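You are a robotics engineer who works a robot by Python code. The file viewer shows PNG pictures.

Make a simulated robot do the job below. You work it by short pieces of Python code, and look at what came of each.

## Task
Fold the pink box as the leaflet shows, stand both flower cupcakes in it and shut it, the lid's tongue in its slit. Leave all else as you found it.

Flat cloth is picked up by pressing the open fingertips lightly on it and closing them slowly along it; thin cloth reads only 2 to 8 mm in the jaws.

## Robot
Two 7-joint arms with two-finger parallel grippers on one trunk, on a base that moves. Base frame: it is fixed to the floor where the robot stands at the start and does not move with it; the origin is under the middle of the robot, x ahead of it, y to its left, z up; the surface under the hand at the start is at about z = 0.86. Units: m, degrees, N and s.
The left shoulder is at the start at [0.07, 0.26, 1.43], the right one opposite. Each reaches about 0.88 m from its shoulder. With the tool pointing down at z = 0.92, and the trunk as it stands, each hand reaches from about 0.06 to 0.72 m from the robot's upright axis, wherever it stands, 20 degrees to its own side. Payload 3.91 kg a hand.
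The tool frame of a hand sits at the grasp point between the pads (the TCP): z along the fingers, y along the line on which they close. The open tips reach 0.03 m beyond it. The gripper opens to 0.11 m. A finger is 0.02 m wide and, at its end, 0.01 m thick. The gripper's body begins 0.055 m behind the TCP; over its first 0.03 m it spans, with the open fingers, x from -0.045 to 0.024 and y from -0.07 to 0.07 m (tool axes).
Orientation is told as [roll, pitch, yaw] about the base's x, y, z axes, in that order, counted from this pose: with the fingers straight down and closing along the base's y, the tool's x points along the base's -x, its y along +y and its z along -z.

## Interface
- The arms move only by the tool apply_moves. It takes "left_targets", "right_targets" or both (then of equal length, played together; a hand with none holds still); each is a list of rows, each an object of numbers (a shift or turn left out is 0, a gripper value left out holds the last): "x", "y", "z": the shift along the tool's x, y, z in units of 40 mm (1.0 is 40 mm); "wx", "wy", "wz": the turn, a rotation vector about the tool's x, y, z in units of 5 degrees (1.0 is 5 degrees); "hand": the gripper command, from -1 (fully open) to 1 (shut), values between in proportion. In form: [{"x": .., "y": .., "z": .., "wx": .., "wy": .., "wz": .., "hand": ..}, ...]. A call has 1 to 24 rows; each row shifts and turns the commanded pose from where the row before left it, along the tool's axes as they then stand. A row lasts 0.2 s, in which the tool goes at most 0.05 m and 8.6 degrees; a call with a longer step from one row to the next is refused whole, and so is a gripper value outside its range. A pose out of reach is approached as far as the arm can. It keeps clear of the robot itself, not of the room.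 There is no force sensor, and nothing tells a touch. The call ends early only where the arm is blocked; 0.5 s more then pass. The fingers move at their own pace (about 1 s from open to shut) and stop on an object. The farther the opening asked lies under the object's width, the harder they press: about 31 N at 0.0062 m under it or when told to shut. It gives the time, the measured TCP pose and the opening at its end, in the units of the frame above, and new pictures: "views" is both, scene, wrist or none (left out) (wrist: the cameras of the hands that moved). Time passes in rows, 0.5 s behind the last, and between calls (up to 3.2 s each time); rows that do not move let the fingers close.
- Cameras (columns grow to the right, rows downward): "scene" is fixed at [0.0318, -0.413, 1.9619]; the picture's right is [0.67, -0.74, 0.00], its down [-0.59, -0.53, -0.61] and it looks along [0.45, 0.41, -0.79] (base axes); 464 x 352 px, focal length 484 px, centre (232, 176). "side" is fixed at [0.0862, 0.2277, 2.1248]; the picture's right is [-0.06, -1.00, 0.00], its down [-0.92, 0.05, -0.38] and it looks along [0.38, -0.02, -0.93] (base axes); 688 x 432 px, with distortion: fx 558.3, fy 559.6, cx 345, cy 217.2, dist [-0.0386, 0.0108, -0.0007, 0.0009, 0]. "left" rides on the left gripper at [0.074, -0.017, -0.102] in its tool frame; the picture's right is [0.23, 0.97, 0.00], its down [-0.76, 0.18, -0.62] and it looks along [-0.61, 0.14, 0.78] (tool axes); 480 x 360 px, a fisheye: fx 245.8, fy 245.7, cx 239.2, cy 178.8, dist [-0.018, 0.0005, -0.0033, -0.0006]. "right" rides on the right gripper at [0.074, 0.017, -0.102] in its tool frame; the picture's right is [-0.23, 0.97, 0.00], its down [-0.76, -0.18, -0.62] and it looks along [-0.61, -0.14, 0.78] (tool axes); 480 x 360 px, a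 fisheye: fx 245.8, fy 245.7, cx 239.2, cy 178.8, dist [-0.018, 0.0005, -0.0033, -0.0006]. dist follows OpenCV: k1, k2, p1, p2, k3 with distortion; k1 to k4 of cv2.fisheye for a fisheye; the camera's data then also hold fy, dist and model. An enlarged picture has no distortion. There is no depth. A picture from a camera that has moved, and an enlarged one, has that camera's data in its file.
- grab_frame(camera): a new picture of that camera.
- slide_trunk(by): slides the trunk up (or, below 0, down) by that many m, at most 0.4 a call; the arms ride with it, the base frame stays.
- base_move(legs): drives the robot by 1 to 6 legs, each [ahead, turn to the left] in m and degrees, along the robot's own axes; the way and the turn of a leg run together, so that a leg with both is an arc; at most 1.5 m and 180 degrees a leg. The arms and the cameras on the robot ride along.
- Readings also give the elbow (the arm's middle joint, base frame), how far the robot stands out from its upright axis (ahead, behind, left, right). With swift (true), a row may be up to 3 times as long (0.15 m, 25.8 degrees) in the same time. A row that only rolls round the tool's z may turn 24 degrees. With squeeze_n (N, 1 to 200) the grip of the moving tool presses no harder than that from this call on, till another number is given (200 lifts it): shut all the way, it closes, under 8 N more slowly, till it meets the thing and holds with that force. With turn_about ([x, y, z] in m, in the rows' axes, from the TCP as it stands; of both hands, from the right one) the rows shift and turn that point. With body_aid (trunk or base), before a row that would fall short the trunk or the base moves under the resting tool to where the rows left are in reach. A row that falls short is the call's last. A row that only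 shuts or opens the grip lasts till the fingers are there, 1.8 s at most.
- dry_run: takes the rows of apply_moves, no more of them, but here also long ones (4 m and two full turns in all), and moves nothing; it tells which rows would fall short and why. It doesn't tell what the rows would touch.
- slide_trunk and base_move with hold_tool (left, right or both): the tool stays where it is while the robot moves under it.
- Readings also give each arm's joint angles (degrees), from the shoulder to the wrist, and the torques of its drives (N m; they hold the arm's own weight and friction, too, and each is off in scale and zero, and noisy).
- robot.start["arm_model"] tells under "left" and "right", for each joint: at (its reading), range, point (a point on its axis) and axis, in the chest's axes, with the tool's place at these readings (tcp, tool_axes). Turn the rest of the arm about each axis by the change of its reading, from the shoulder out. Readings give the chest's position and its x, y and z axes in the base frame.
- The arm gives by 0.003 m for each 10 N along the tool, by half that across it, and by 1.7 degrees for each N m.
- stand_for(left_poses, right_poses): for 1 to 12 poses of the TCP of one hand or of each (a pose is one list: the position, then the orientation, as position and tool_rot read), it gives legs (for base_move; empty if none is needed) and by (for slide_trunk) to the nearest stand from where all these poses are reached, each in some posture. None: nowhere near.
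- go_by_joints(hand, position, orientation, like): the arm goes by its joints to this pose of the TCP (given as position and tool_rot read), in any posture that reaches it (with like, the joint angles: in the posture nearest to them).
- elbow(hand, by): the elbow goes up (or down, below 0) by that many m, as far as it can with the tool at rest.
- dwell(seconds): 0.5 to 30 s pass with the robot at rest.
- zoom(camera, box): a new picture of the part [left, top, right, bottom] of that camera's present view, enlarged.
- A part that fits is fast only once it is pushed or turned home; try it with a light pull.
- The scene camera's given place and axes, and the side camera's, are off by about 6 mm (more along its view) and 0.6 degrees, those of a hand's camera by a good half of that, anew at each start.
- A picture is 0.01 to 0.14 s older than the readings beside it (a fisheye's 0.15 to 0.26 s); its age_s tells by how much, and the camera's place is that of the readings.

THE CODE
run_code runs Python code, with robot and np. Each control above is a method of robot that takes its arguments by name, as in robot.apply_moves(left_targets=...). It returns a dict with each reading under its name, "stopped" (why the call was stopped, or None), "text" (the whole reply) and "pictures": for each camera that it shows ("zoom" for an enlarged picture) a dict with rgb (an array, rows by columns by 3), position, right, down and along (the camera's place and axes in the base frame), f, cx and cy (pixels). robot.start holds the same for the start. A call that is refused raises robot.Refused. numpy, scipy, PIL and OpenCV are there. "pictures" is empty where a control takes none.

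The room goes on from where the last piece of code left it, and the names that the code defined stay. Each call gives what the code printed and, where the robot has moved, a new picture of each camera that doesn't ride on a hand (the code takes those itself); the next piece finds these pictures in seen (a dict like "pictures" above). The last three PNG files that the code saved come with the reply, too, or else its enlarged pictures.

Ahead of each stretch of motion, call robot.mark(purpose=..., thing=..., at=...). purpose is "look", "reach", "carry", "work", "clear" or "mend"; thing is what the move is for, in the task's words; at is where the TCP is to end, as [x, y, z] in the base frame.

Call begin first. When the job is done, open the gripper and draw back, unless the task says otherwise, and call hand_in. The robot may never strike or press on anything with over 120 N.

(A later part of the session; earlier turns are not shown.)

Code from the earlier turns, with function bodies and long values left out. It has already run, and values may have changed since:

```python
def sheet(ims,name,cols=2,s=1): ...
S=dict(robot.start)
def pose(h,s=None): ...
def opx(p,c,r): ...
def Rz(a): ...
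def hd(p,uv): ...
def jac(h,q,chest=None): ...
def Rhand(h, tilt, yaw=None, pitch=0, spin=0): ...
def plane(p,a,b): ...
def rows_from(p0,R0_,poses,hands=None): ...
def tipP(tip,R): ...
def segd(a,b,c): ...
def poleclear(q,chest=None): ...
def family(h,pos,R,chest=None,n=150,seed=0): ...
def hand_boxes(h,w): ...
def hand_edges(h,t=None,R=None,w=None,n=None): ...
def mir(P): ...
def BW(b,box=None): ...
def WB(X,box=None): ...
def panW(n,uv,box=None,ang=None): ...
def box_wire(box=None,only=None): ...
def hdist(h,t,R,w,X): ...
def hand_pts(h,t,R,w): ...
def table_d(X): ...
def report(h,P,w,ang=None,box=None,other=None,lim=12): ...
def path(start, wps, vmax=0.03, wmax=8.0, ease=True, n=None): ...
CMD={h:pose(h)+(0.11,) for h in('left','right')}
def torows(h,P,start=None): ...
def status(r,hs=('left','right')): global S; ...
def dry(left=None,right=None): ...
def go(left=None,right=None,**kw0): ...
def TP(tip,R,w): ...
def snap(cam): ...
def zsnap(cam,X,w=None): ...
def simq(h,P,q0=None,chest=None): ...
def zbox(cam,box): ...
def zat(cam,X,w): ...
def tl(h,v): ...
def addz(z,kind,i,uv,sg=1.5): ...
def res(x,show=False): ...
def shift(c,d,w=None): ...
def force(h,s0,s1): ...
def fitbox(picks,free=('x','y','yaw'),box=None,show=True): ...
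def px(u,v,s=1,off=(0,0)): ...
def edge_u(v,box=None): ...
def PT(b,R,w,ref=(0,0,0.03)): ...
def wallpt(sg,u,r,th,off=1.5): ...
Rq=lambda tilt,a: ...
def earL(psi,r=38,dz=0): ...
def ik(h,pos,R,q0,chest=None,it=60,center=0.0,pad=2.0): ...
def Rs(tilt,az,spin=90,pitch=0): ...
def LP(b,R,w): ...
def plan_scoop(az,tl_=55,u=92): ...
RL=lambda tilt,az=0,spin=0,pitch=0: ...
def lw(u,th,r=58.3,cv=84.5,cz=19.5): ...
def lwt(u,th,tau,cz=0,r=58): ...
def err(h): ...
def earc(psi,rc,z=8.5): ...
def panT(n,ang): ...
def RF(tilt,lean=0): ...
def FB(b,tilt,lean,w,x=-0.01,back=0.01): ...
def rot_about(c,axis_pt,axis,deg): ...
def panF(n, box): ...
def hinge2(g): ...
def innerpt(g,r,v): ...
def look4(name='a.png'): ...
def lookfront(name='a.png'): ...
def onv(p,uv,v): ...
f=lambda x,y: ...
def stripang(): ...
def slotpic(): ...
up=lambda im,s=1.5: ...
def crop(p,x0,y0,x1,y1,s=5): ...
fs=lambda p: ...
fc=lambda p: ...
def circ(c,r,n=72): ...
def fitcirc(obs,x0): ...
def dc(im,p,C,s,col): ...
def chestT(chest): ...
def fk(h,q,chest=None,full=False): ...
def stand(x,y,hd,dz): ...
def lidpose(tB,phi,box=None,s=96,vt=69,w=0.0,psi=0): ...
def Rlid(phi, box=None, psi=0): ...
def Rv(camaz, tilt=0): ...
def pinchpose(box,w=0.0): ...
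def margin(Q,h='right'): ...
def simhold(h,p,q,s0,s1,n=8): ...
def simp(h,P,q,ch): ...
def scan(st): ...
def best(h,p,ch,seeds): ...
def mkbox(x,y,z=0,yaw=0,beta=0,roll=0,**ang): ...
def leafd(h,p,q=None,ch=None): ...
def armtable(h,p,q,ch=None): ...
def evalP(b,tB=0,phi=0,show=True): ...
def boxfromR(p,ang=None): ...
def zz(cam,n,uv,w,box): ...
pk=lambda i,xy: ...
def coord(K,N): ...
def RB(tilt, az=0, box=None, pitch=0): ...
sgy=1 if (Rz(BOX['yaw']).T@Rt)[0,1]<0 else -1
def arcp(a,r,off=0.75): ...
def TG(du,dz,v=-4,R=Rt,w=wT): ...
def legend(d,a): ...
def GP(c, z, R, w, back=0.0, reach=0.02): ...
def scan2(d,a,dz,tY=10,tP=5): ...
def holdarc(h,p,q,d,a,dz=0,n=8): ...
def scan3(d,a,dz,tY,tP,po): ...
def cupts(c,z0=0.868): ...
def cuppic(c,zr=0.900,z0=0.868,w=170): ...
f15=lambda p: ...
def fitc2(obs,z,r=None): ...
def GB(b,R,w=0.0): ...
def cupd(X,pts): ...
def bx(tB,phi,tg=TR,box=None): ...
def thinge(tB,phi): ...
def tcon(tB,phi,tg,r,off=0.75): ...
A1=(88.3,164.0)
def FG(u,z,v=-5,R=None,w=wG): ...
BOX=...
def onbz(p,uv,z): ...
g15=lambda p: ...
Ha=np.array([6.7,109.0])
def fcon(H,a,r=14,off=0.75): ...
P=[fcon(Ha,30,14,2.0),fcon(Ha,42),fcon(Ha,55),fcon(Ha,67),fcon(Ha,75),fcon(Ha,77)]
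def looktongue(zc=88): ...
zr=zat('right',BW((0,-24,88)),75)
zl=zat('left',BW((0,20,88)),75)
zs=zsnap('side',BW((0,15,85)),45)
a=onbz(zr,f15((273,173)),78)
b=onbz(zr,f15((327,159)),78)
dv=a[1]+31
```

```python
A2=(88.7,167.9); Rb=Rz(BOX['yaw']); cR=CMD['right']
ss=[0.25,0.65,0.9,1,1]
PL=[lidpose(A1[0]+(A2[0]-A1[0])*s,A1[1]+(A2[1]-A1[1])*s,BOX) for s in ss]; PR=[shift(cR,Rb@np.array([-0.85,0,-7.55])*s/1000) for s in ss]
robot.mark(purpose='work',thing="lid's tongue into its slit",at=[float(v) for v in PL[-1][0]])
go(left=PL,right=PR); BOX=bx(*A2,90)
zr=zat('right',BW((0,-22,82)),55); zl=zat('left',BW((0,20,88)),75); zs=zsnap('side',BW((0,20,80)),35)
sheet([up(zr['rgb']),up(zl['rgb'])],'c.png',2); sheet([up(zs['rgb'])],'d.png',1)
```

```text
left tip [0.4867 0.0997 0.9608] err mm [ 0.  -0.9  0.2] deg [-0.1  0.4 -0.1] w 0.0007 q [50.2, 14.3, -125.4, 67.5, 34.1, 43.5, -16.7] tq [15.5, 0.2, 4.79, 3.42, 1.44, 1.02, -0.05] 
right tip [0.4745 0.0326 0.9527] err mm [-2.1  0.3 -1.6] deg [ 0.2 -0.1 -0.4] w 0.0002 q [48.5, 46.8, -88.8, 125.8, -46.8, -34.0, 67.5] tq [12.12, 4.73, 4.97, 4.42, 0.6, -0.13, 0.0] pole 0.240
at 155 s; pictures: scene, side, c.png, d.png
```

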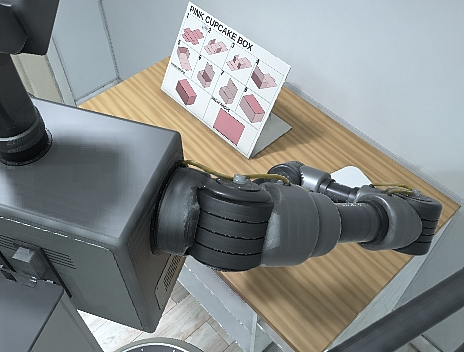

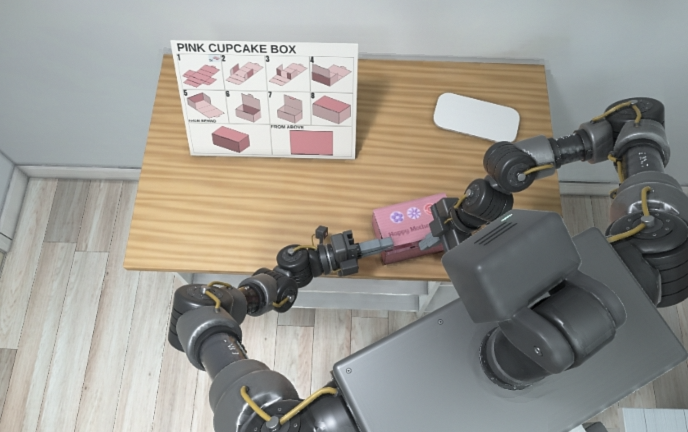

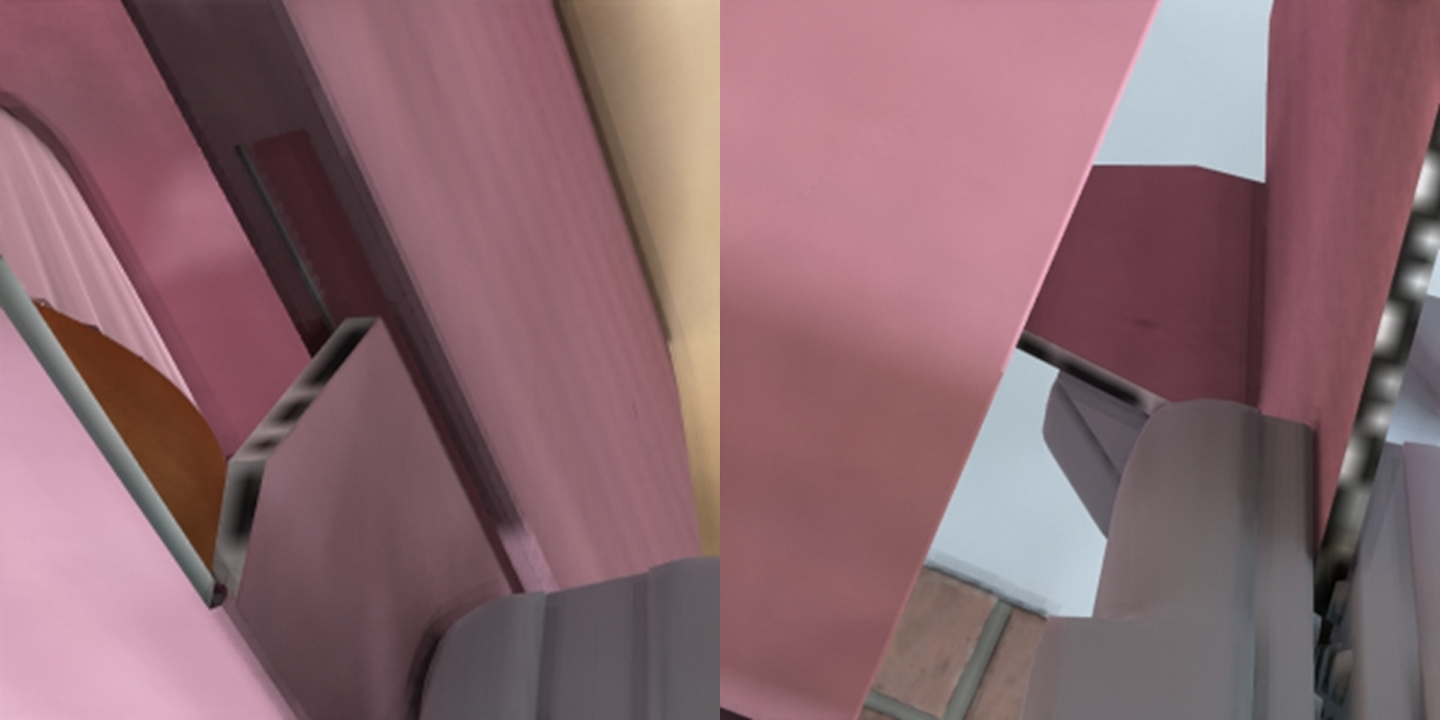

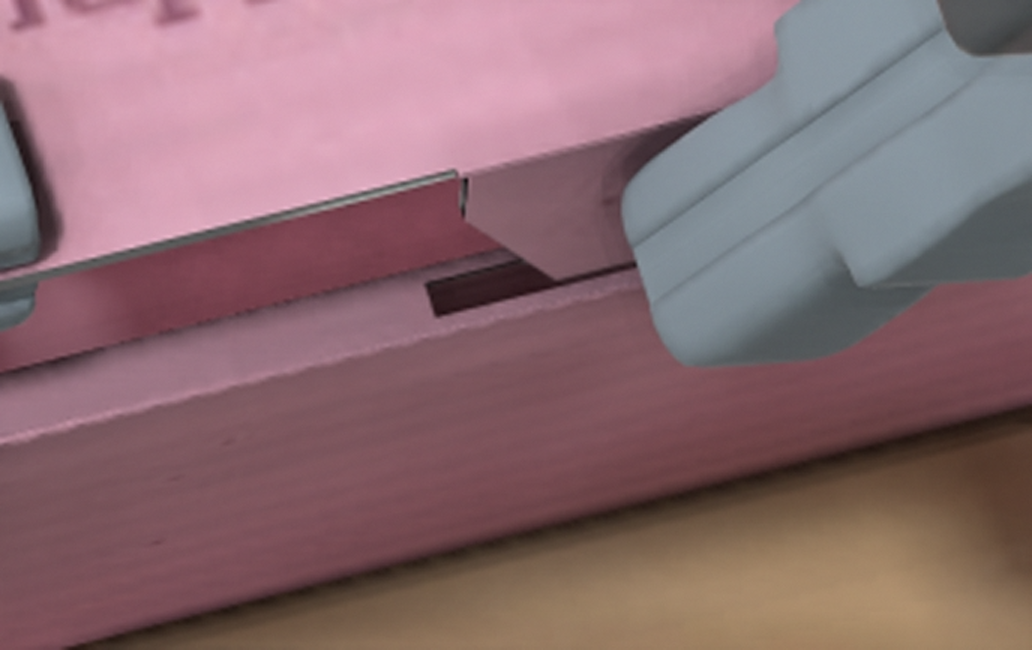

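```python
cR=CMD['right']; A3=(88.8,168.4)
PL=[lidpose(*A2,BOX),lidpose(*A3,BOX),lidpose(*A3,BOX)]; PR=[shift(cR,Rb@np.array(d)/1000) for d in[(0.6,0,0),(0.5,0,-0.7),(0.5,0,-0.7)]]
go(left=PL,right=PR); BOX=bx(*A3,90)
zr=zat('right',BW((0,-22,82)),55); zs=zsnap('side',BW((0,20,80)),35)
sheet([up(zr['rgb']),up(zs['rgb'],1.1)],'c.png',2)
```

```text
left tip [0.4867 0.1002 0.9604] err mm [ 0.2 -0.4  0.5] deg [-0.3  0.4  0.2] w 0.0007 q [50.1, 14.3, -125.4, 67.5, 34.3, 43.4, -17.2] tq [15.69, 0.42, 4.63, 3.01, 1.37, 0.92, -0.16] 
right tip [0.4773 0.0332 0.954 ] err mm [0.3 0.8 0.4] deg [ 0.2 -0.  -0.3] w 0.0002 q [48.5, 46.9, -88.8, 125.6, -46.7, -33.8, 67.3] tq [11.49, 5.66, 4.82, 4.34, 0.69, -0.18, 0.05] pole 0.240
at 155 s; pictures: scene, side, c.png
```

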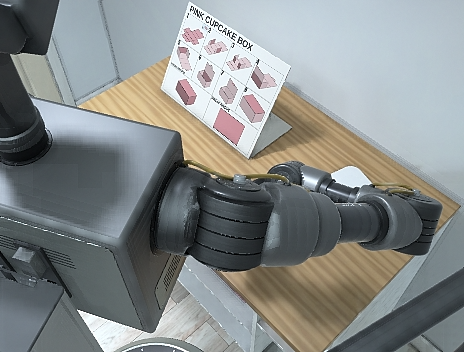

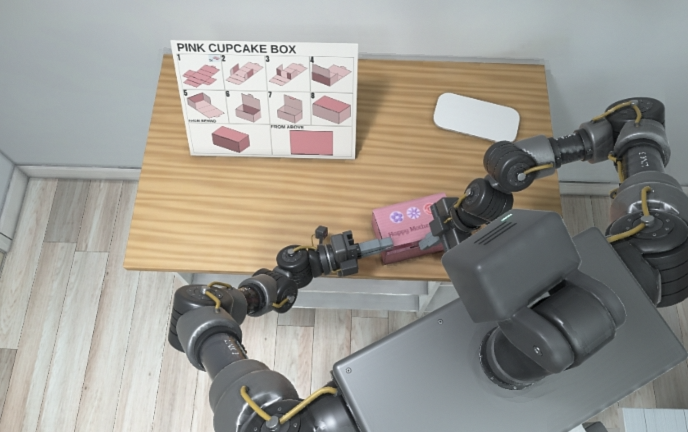

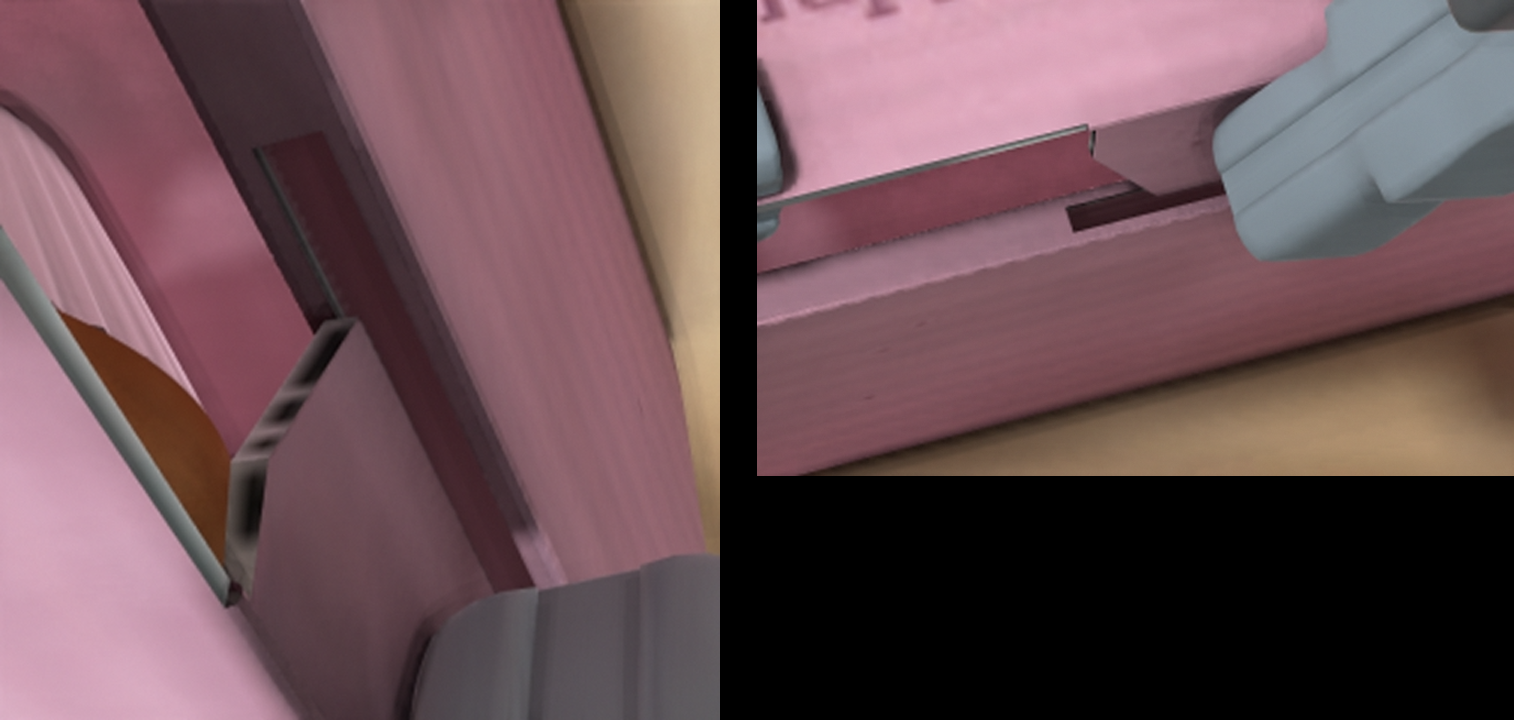

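```python
cR=CMD['right']; p=shift(cR,Rb@np.array([-0.5,0,0])/1000)
go(right=[p,p])
zr=zat('right',BW((0,-22,82)),55); zs=zsnap('side',BW((0,20,80)),35)
sheet([up(zr['rgb']),up(zs['rgb'],1.1)],'c.png',2)
```

```text
right tip [0.4773 0.0331 0.9537] err mm [0.7 0.8 0.2] deg [ 0.1 -0.2 -0.4] w 0.0002 q [48.4, 46.8, -88.8, 125.7, -46.8, -34.0, 67.5] tq [12.22, 4.47, 5.02, 4.51, 0.89, 0.02, 0.09] pole 0.240
at 156 s; pictures: scene, side, c.png
```

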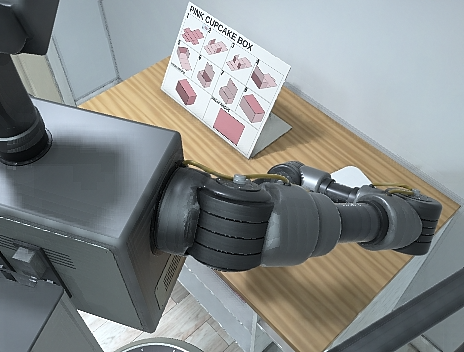

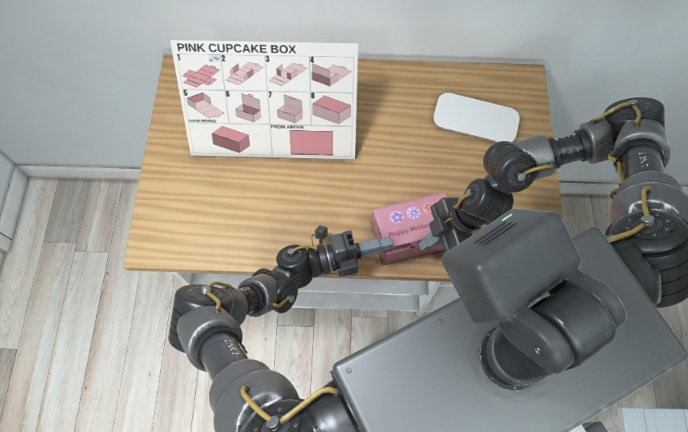

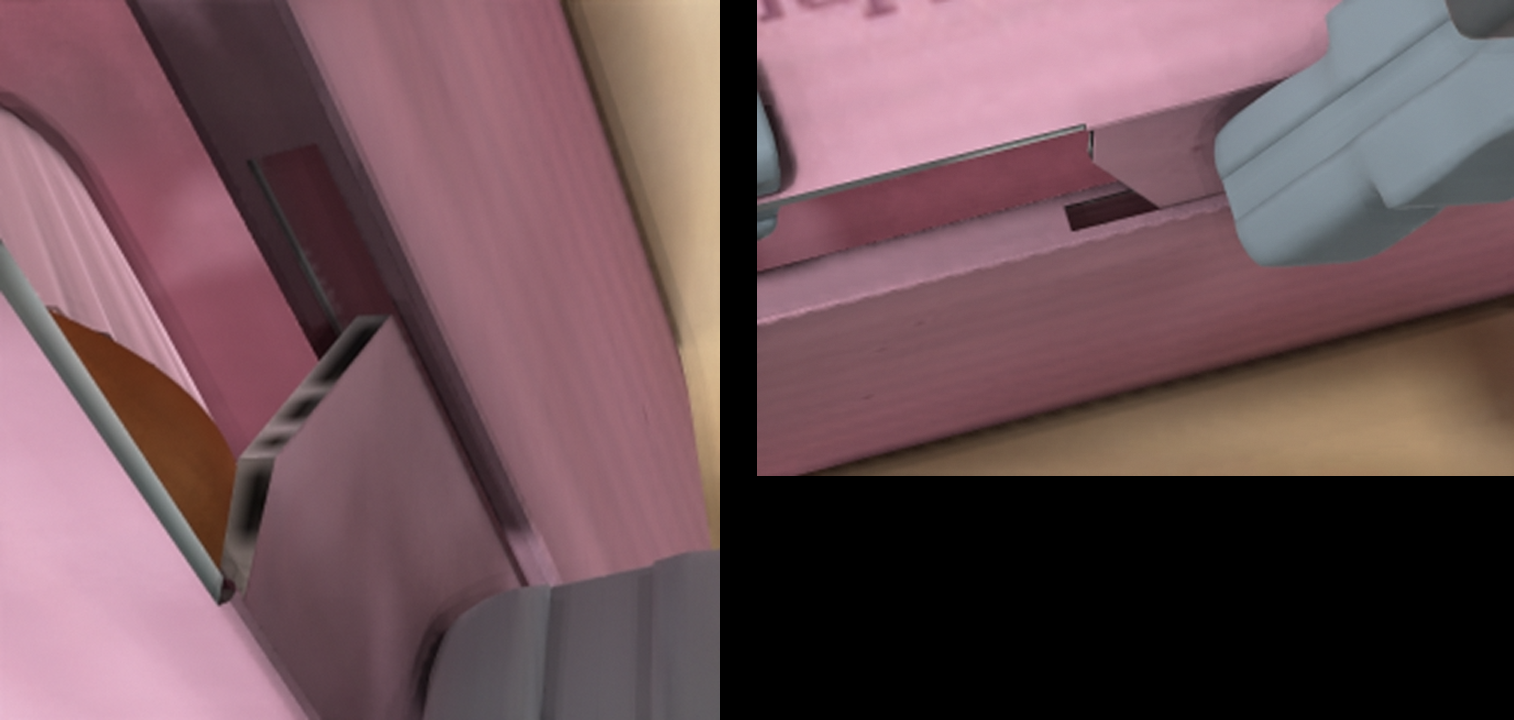

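```python
cR=CMD['right']; A4=(88.8,170.0); ss=[0.3,0.7,1,1]
PL=[lidpose(88.8,A3[1]+(A4[1]-A3[1])*s,BOX) for s in ss]; PR=[shift(cR,Rb@np.array([du,0,-2.9*s])/1000) for s,du in zip(ss,[0.05,-0.05,-0.25,-0.25])]
go(left=PL,right=PR); BOX=bx(*A4,90)
zr=zat('right',BW((0,-22,82)),55); zs=zsnap('side',BW((0,20,80)),35)
sheet([up(zr['rgb']),up(zs['rgb'],1.1)],'c.png',2)
```

```text
left tip [0.4845 0.1003 0.9569] err mm [-1.5 -0.2 -0.5] deg [-0.4  0.5  0.2] w 0.0007 q [49.5, 14.0, -125.4, 66.4, 34.8, 44.1, -18.3] tq [14.34, -1.75, 3.72, 2.34, 0.97, 0.7, -0.05] 
right tip [0.4763 0.0331 0.9495] err mm [-0.   0.8 -1.1] deg [ 0.1 -0.2 -0.4] w 0.0002 q [48.0, 46.7, -88.8, 125.1, -46.3, -33.9, 66.7] tq [11.93, 4.45, 5.68, 4.64, 1.14, 0.04, -0.1] pole 0.240
at 157 s; pictures: scene, side, c.png
```

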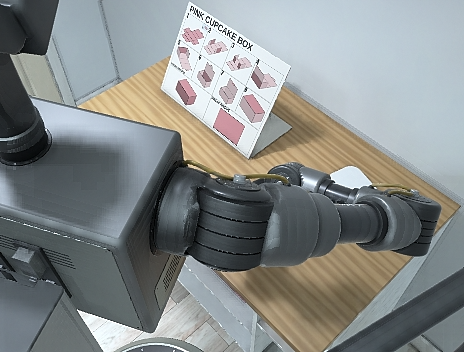

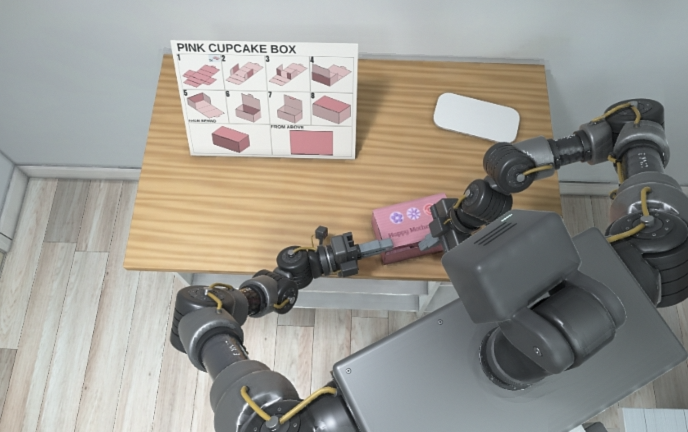

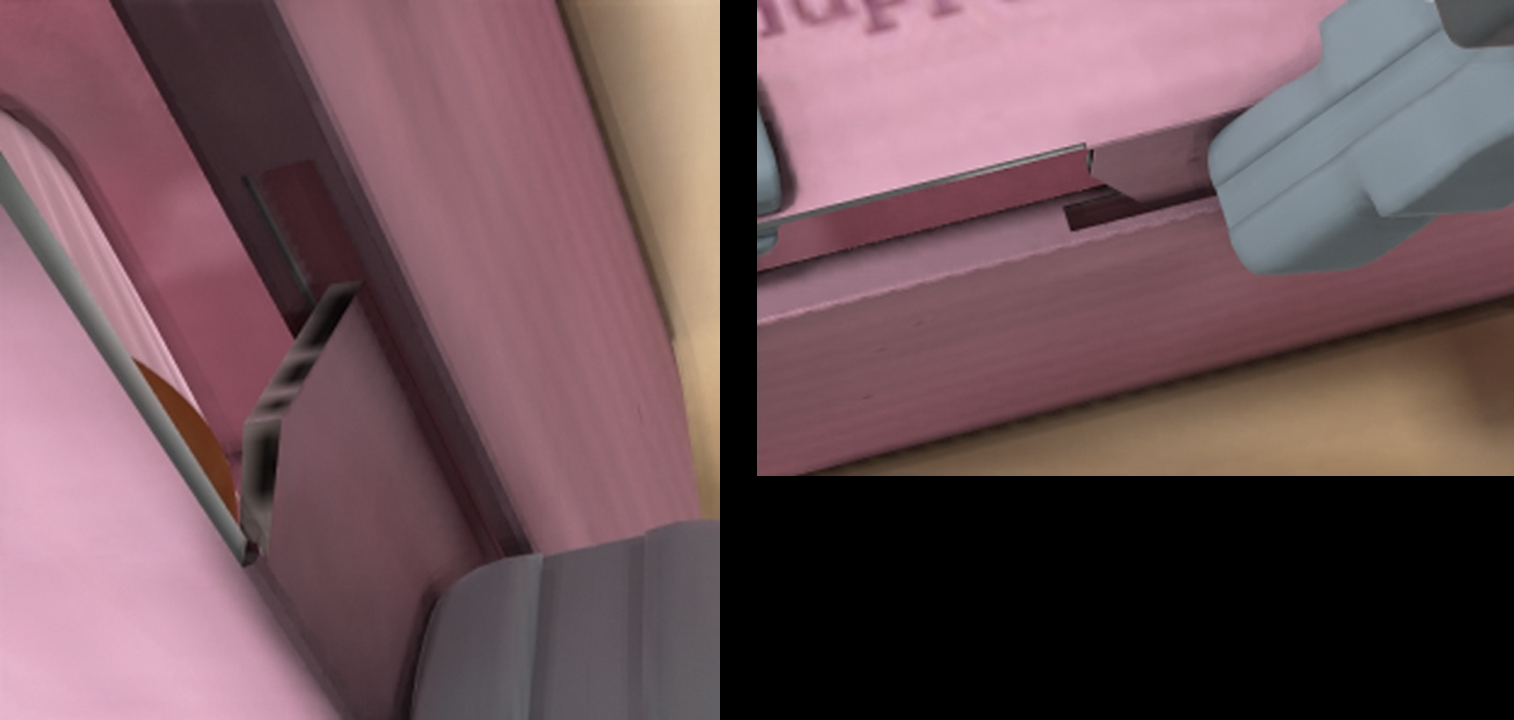

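```python
cR=CMD['right']; t,R=pose('right'); print('corner',WB(cR[0]+cR[1]@np.array([0.01,-sgy*0.01,0.03])))
A5=(89.5,172.2); ss=[0.35,0.8,1,1]
PL=[lidpose(A4[0]+(A5[0]-A4[0])*s,A4[1]+(A5[1]-A4[1])*s,BOX) for s in ss]; PR=[shift(cR,Rb@np.array([-1.6,0,-2.8])*s/1000) for s in ss]
go(left=PL,right=PR); BOX=bx(*A5,90)
zr=zat('right',BW((0,-22,82)),70); zs=zsnap('side',BW((0,30,80)),60); zl=zat('left',BW((15,86,82)),110); zl2=zbox('left',[120,0,330,60])
sheet([up(zr['rgb']),up(zl['rgb']),up(zs['rgb'],1.04),up(zl2['rgb'])],'c.png',2)
```

```text
corner [ 1.7199 -5.     84.3775]
left tip [0.4851 0.0998 0.9538] err mm [ 0.7 -0.3  0.2] deg [-0.2  0.5 -0.1] w 0.0007 q [49.3, 13.6, -125.8, 65.4, 35.4, 44.6, -20.1] tq [16.02, -0.54, 4.25, 2.79, 1.04, 0.61, -0.01] 
right tip [0.4753 0.0329 0.9471] err mm [ 0.5  1.  -0.7] deg [ 0.1 -0.2 -0.4] w 0.0002 q [47.5, 46.7, -88.8, 125.0, -45.8, -34.3, 66.1] tq [11.16, 4.19, 5.28, 5.26, 0.88, 0.22, 0.02] pole 0.239
at 158 s; pictures: scene, side, c.png
```

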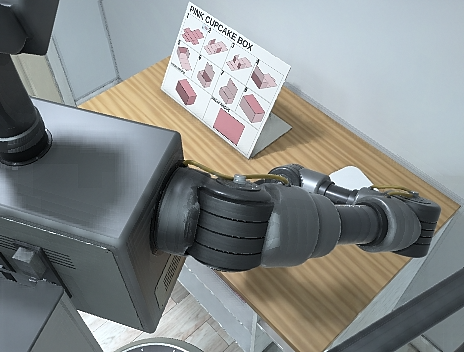

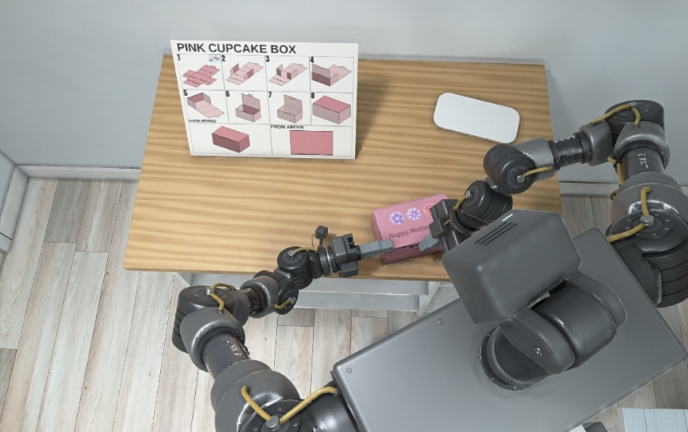

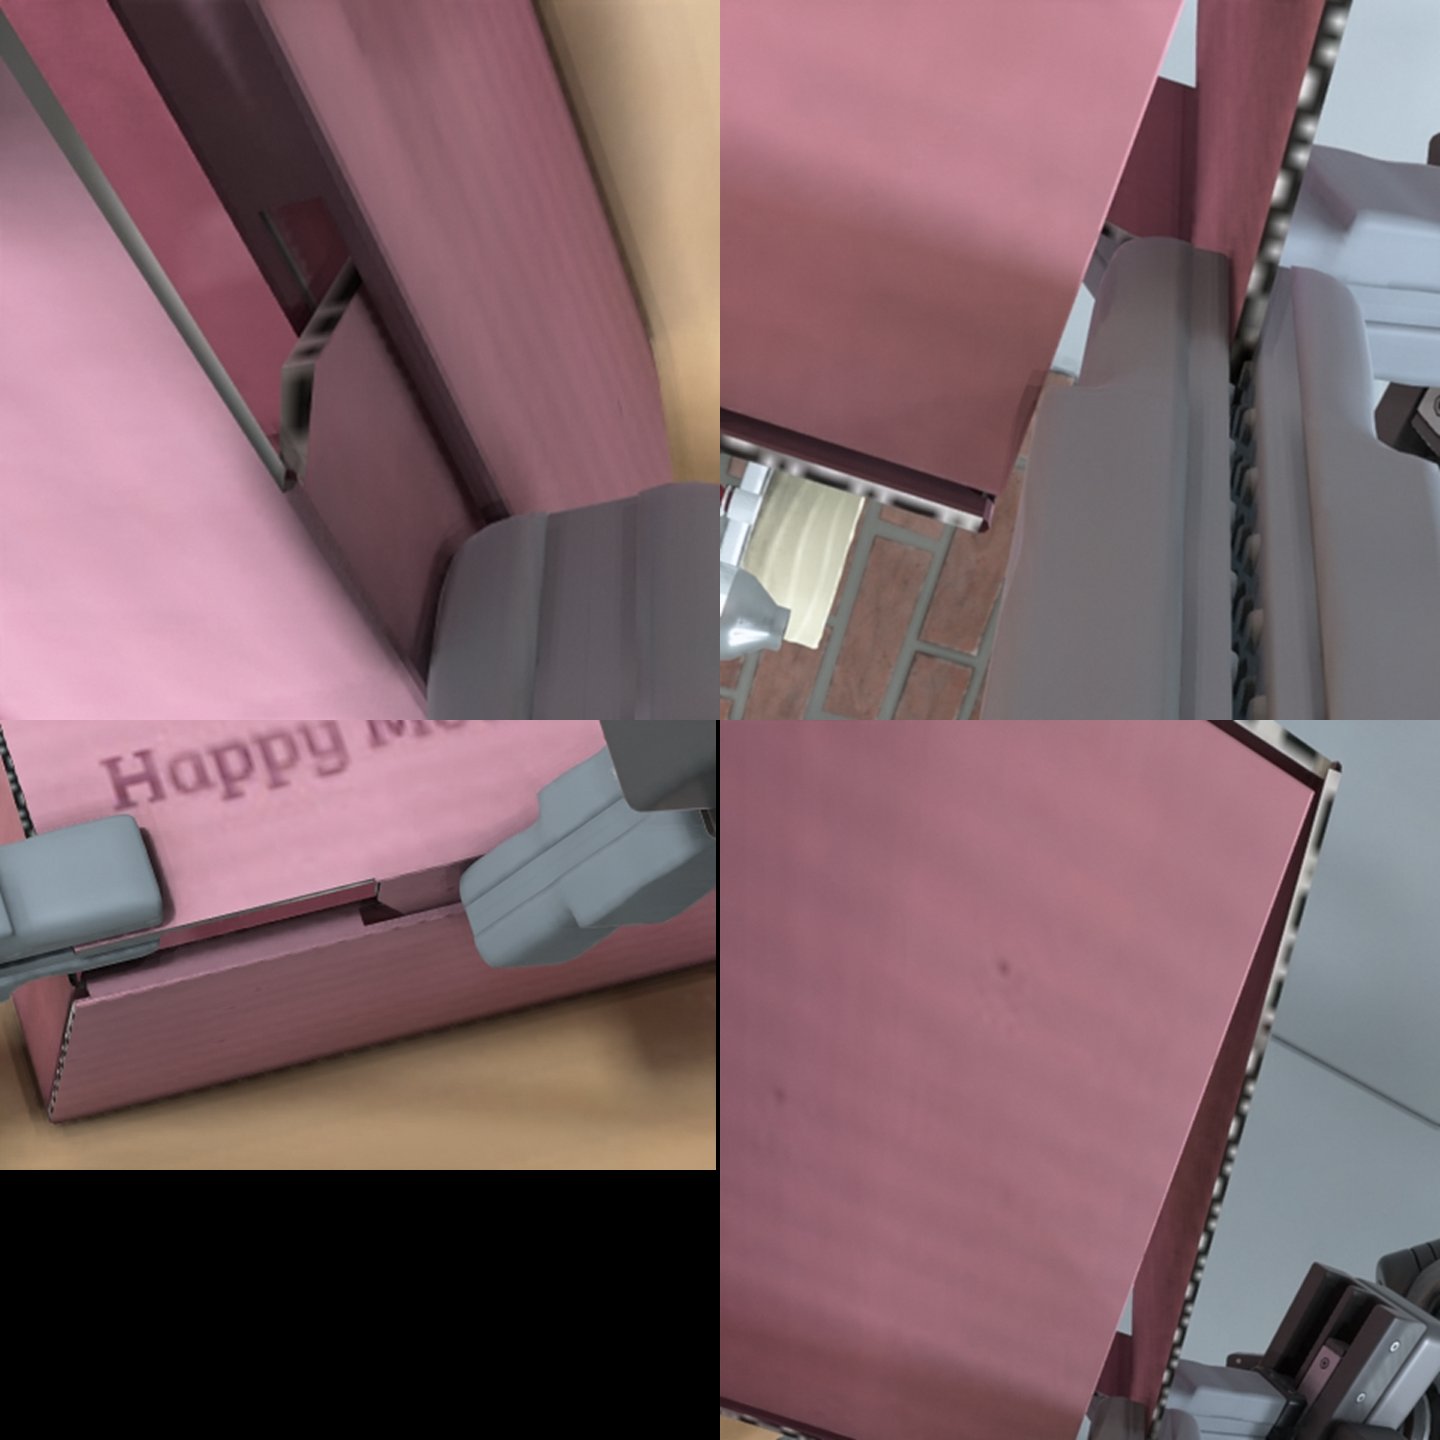

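```python
cR=CMD['right']
PR=[FG(-3,85),FG(-3.5,95),FG(4,100.5),FG(17,100.5),FG(24,98),FG(25,95.5)]
robot.mark(purpose='reach',thing='lid of the pink box, over the tongue',at=[float(v) for v in PR[-1][0]])
go(right=PR+[PR[-1]])
zs=zsnap('side',BW((0,30,80)),60); zr=zat('right',BW((5,-22,88)),90); zl=zat('left',BW((15,86,82)),110)
sheet([up(zr['rgb']),up(zl['rgb']),up(zs['rgb'],1.04)],'c.png',2)
```

```text
right tip [0.4991 0.0361 0.9602] err mm [-0.1 -0.6 -1.5] deg [ 0.1 -0.2 -0.3] w 0.0002 q [50.8, 47.0, -87.4, 123.8, -48.7, -30.3, 68.0] tq [11.81, 4.4, 6.04, 4.02, 0.9, 0.11, 0.01] pole 0.242
at 159 s; pictures: scene, side, c.png
```

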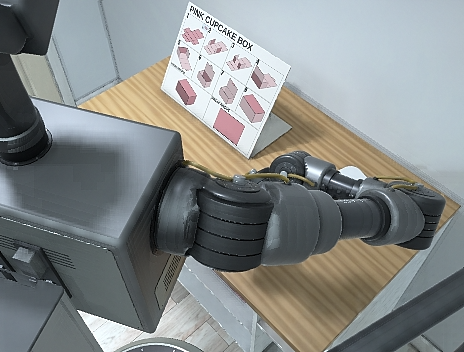

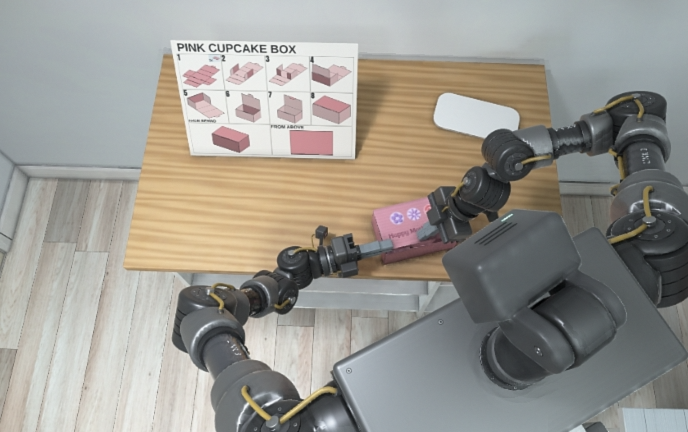

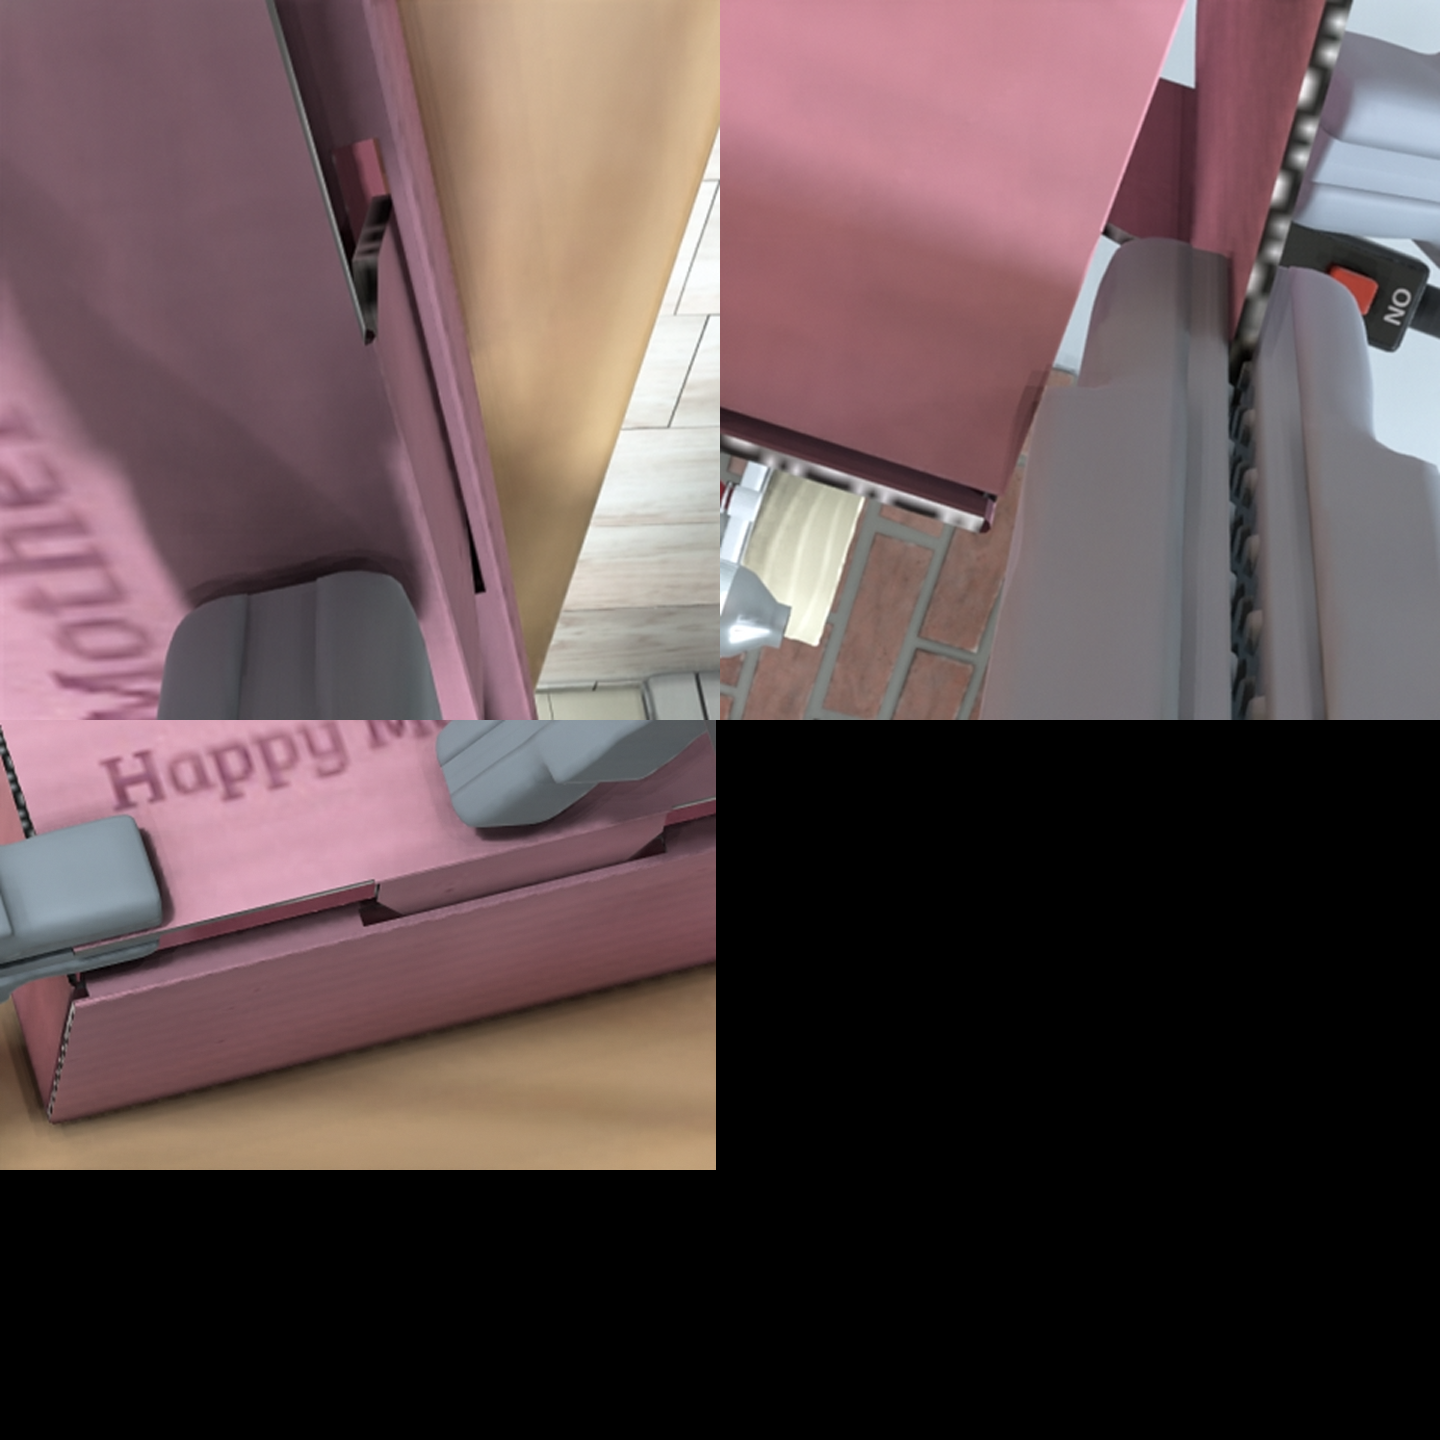

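```python
c=CMD['left']; o=shift(c,(0,0,0.001),0.007)
PL=[o,o,shift(o,Rb@[0,0.006,0]),shift(o,Rb@[0,0.018,0]),shift(o,Rb@[0,0.034,0],0.012),shift(o,Rb@[0,0.044,0],0.02)]
robot.mark(purpose='clear',thing='lid of the pink box',at=[float(v) for v in PL[-1][0]])
go(left=PL+[PL[-1]])
zs=zsnap('side',BW((40,0,80)),125); zr=zat('right',BW((5,-22,88)),90); zl=zat('left',BW((50,86,70)),200)
sheet([up(zr['rgb']),up(zl['rgb']),up(zs['rgb'],1.04)],'c.png',2)
```

```text
left tip [0.4752 0.1426 0.9544] err mm [-0.9 -0.8 -0.1] deg [-0.1  0.5  0.1] w 0.0202 q [49.9, 18.3, -125.5, 66.6, 35.9, 48.1, -20.1] tq [17.11, 0.92, 5.28, 2.49, 1.32, 0.58, -0.07]
at 161 s; pictures: scene, side, c.png
```

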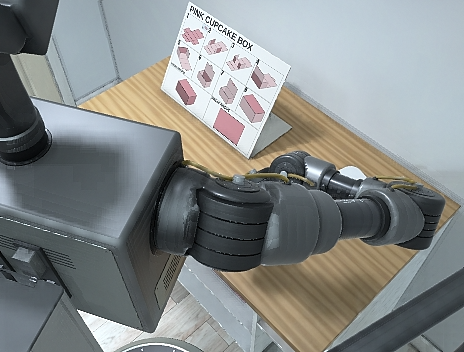

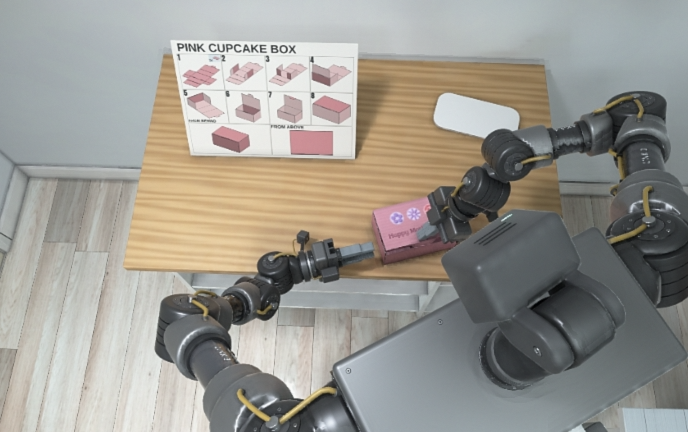

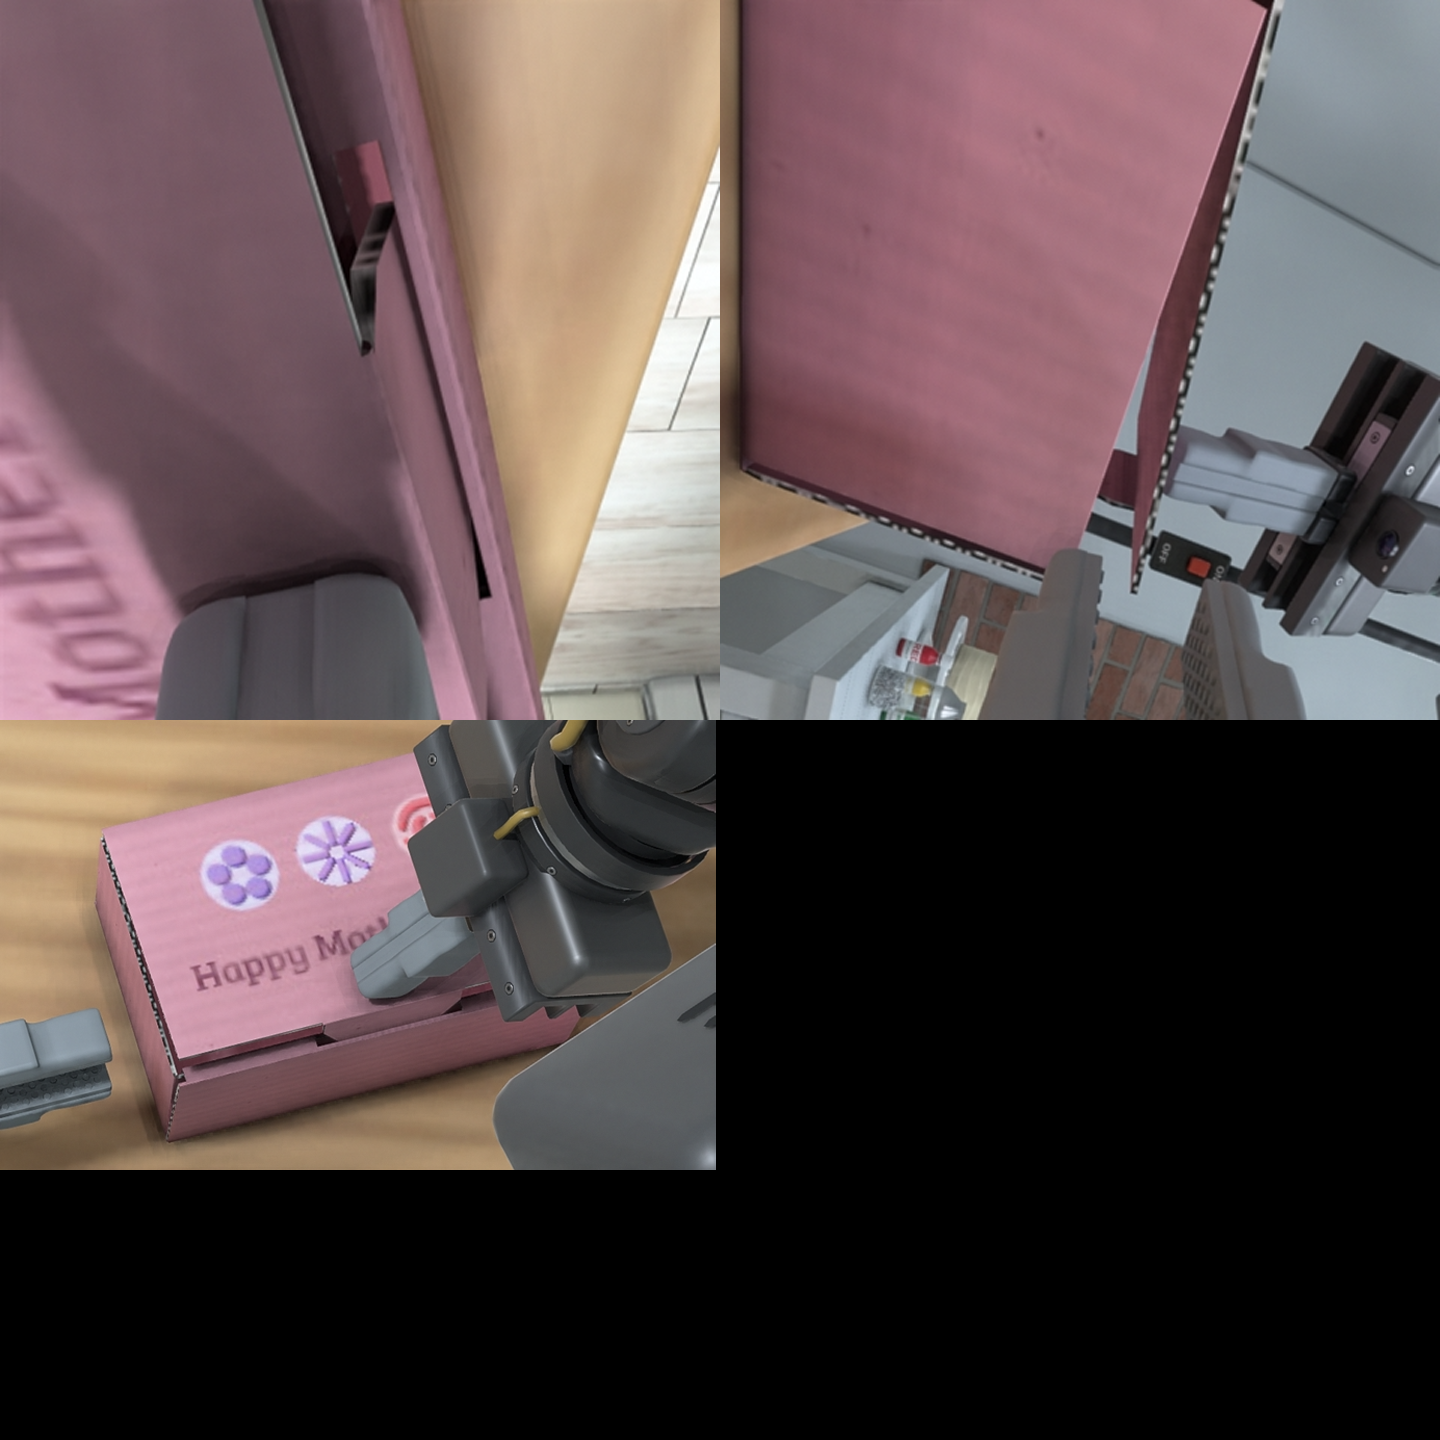

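```python
PR=[FG(24.6,93.5),FG(23.6,89.5),FG(22.7,85.5),FG(22.1,82),FG(21.8,79.5),FG(21.7,77.8)]
robot.mark(purpose='work',thing='lid of the pink box: press it shut',at=[float(v) for v in PR[-1][0]])
S0=S
go(right=PR+[PR[-1]]); print(force('right',S0,S))
def lookshut():
    zs=zsnap('side',BW((40,0,80)),125); zr=zat('right',BW((5,-30,80)),110); zl=zat('left',BW((50,86,70)),200); zl2=zat('left',BW((5,86,78)),60)
    sheet([up(zr['rgb']),up(zl['rgb']),up(zs['rgb'],1.04),up(zl2['rgb'])],'c.png',2); return zs,zr,zl,zl2
LS=lookshut()
```

```text
right tip [0.4962 0.0359 0.9466] err mm [ 0.3 -0.2  2.6] deg [ 0.1 -0.2 -0.4] w 0.0002 q [48.6, 46.8, -87.5, 122.0, -46.5, -30.9, 65.0] tq [8.85, 4.63, 3.51, 1.98, 0.23, -0.02, -0.08] pole 0.239
[ 1.401  -1.0149  9.3828]
at 163 s; pictures: scene, side, c.png
```

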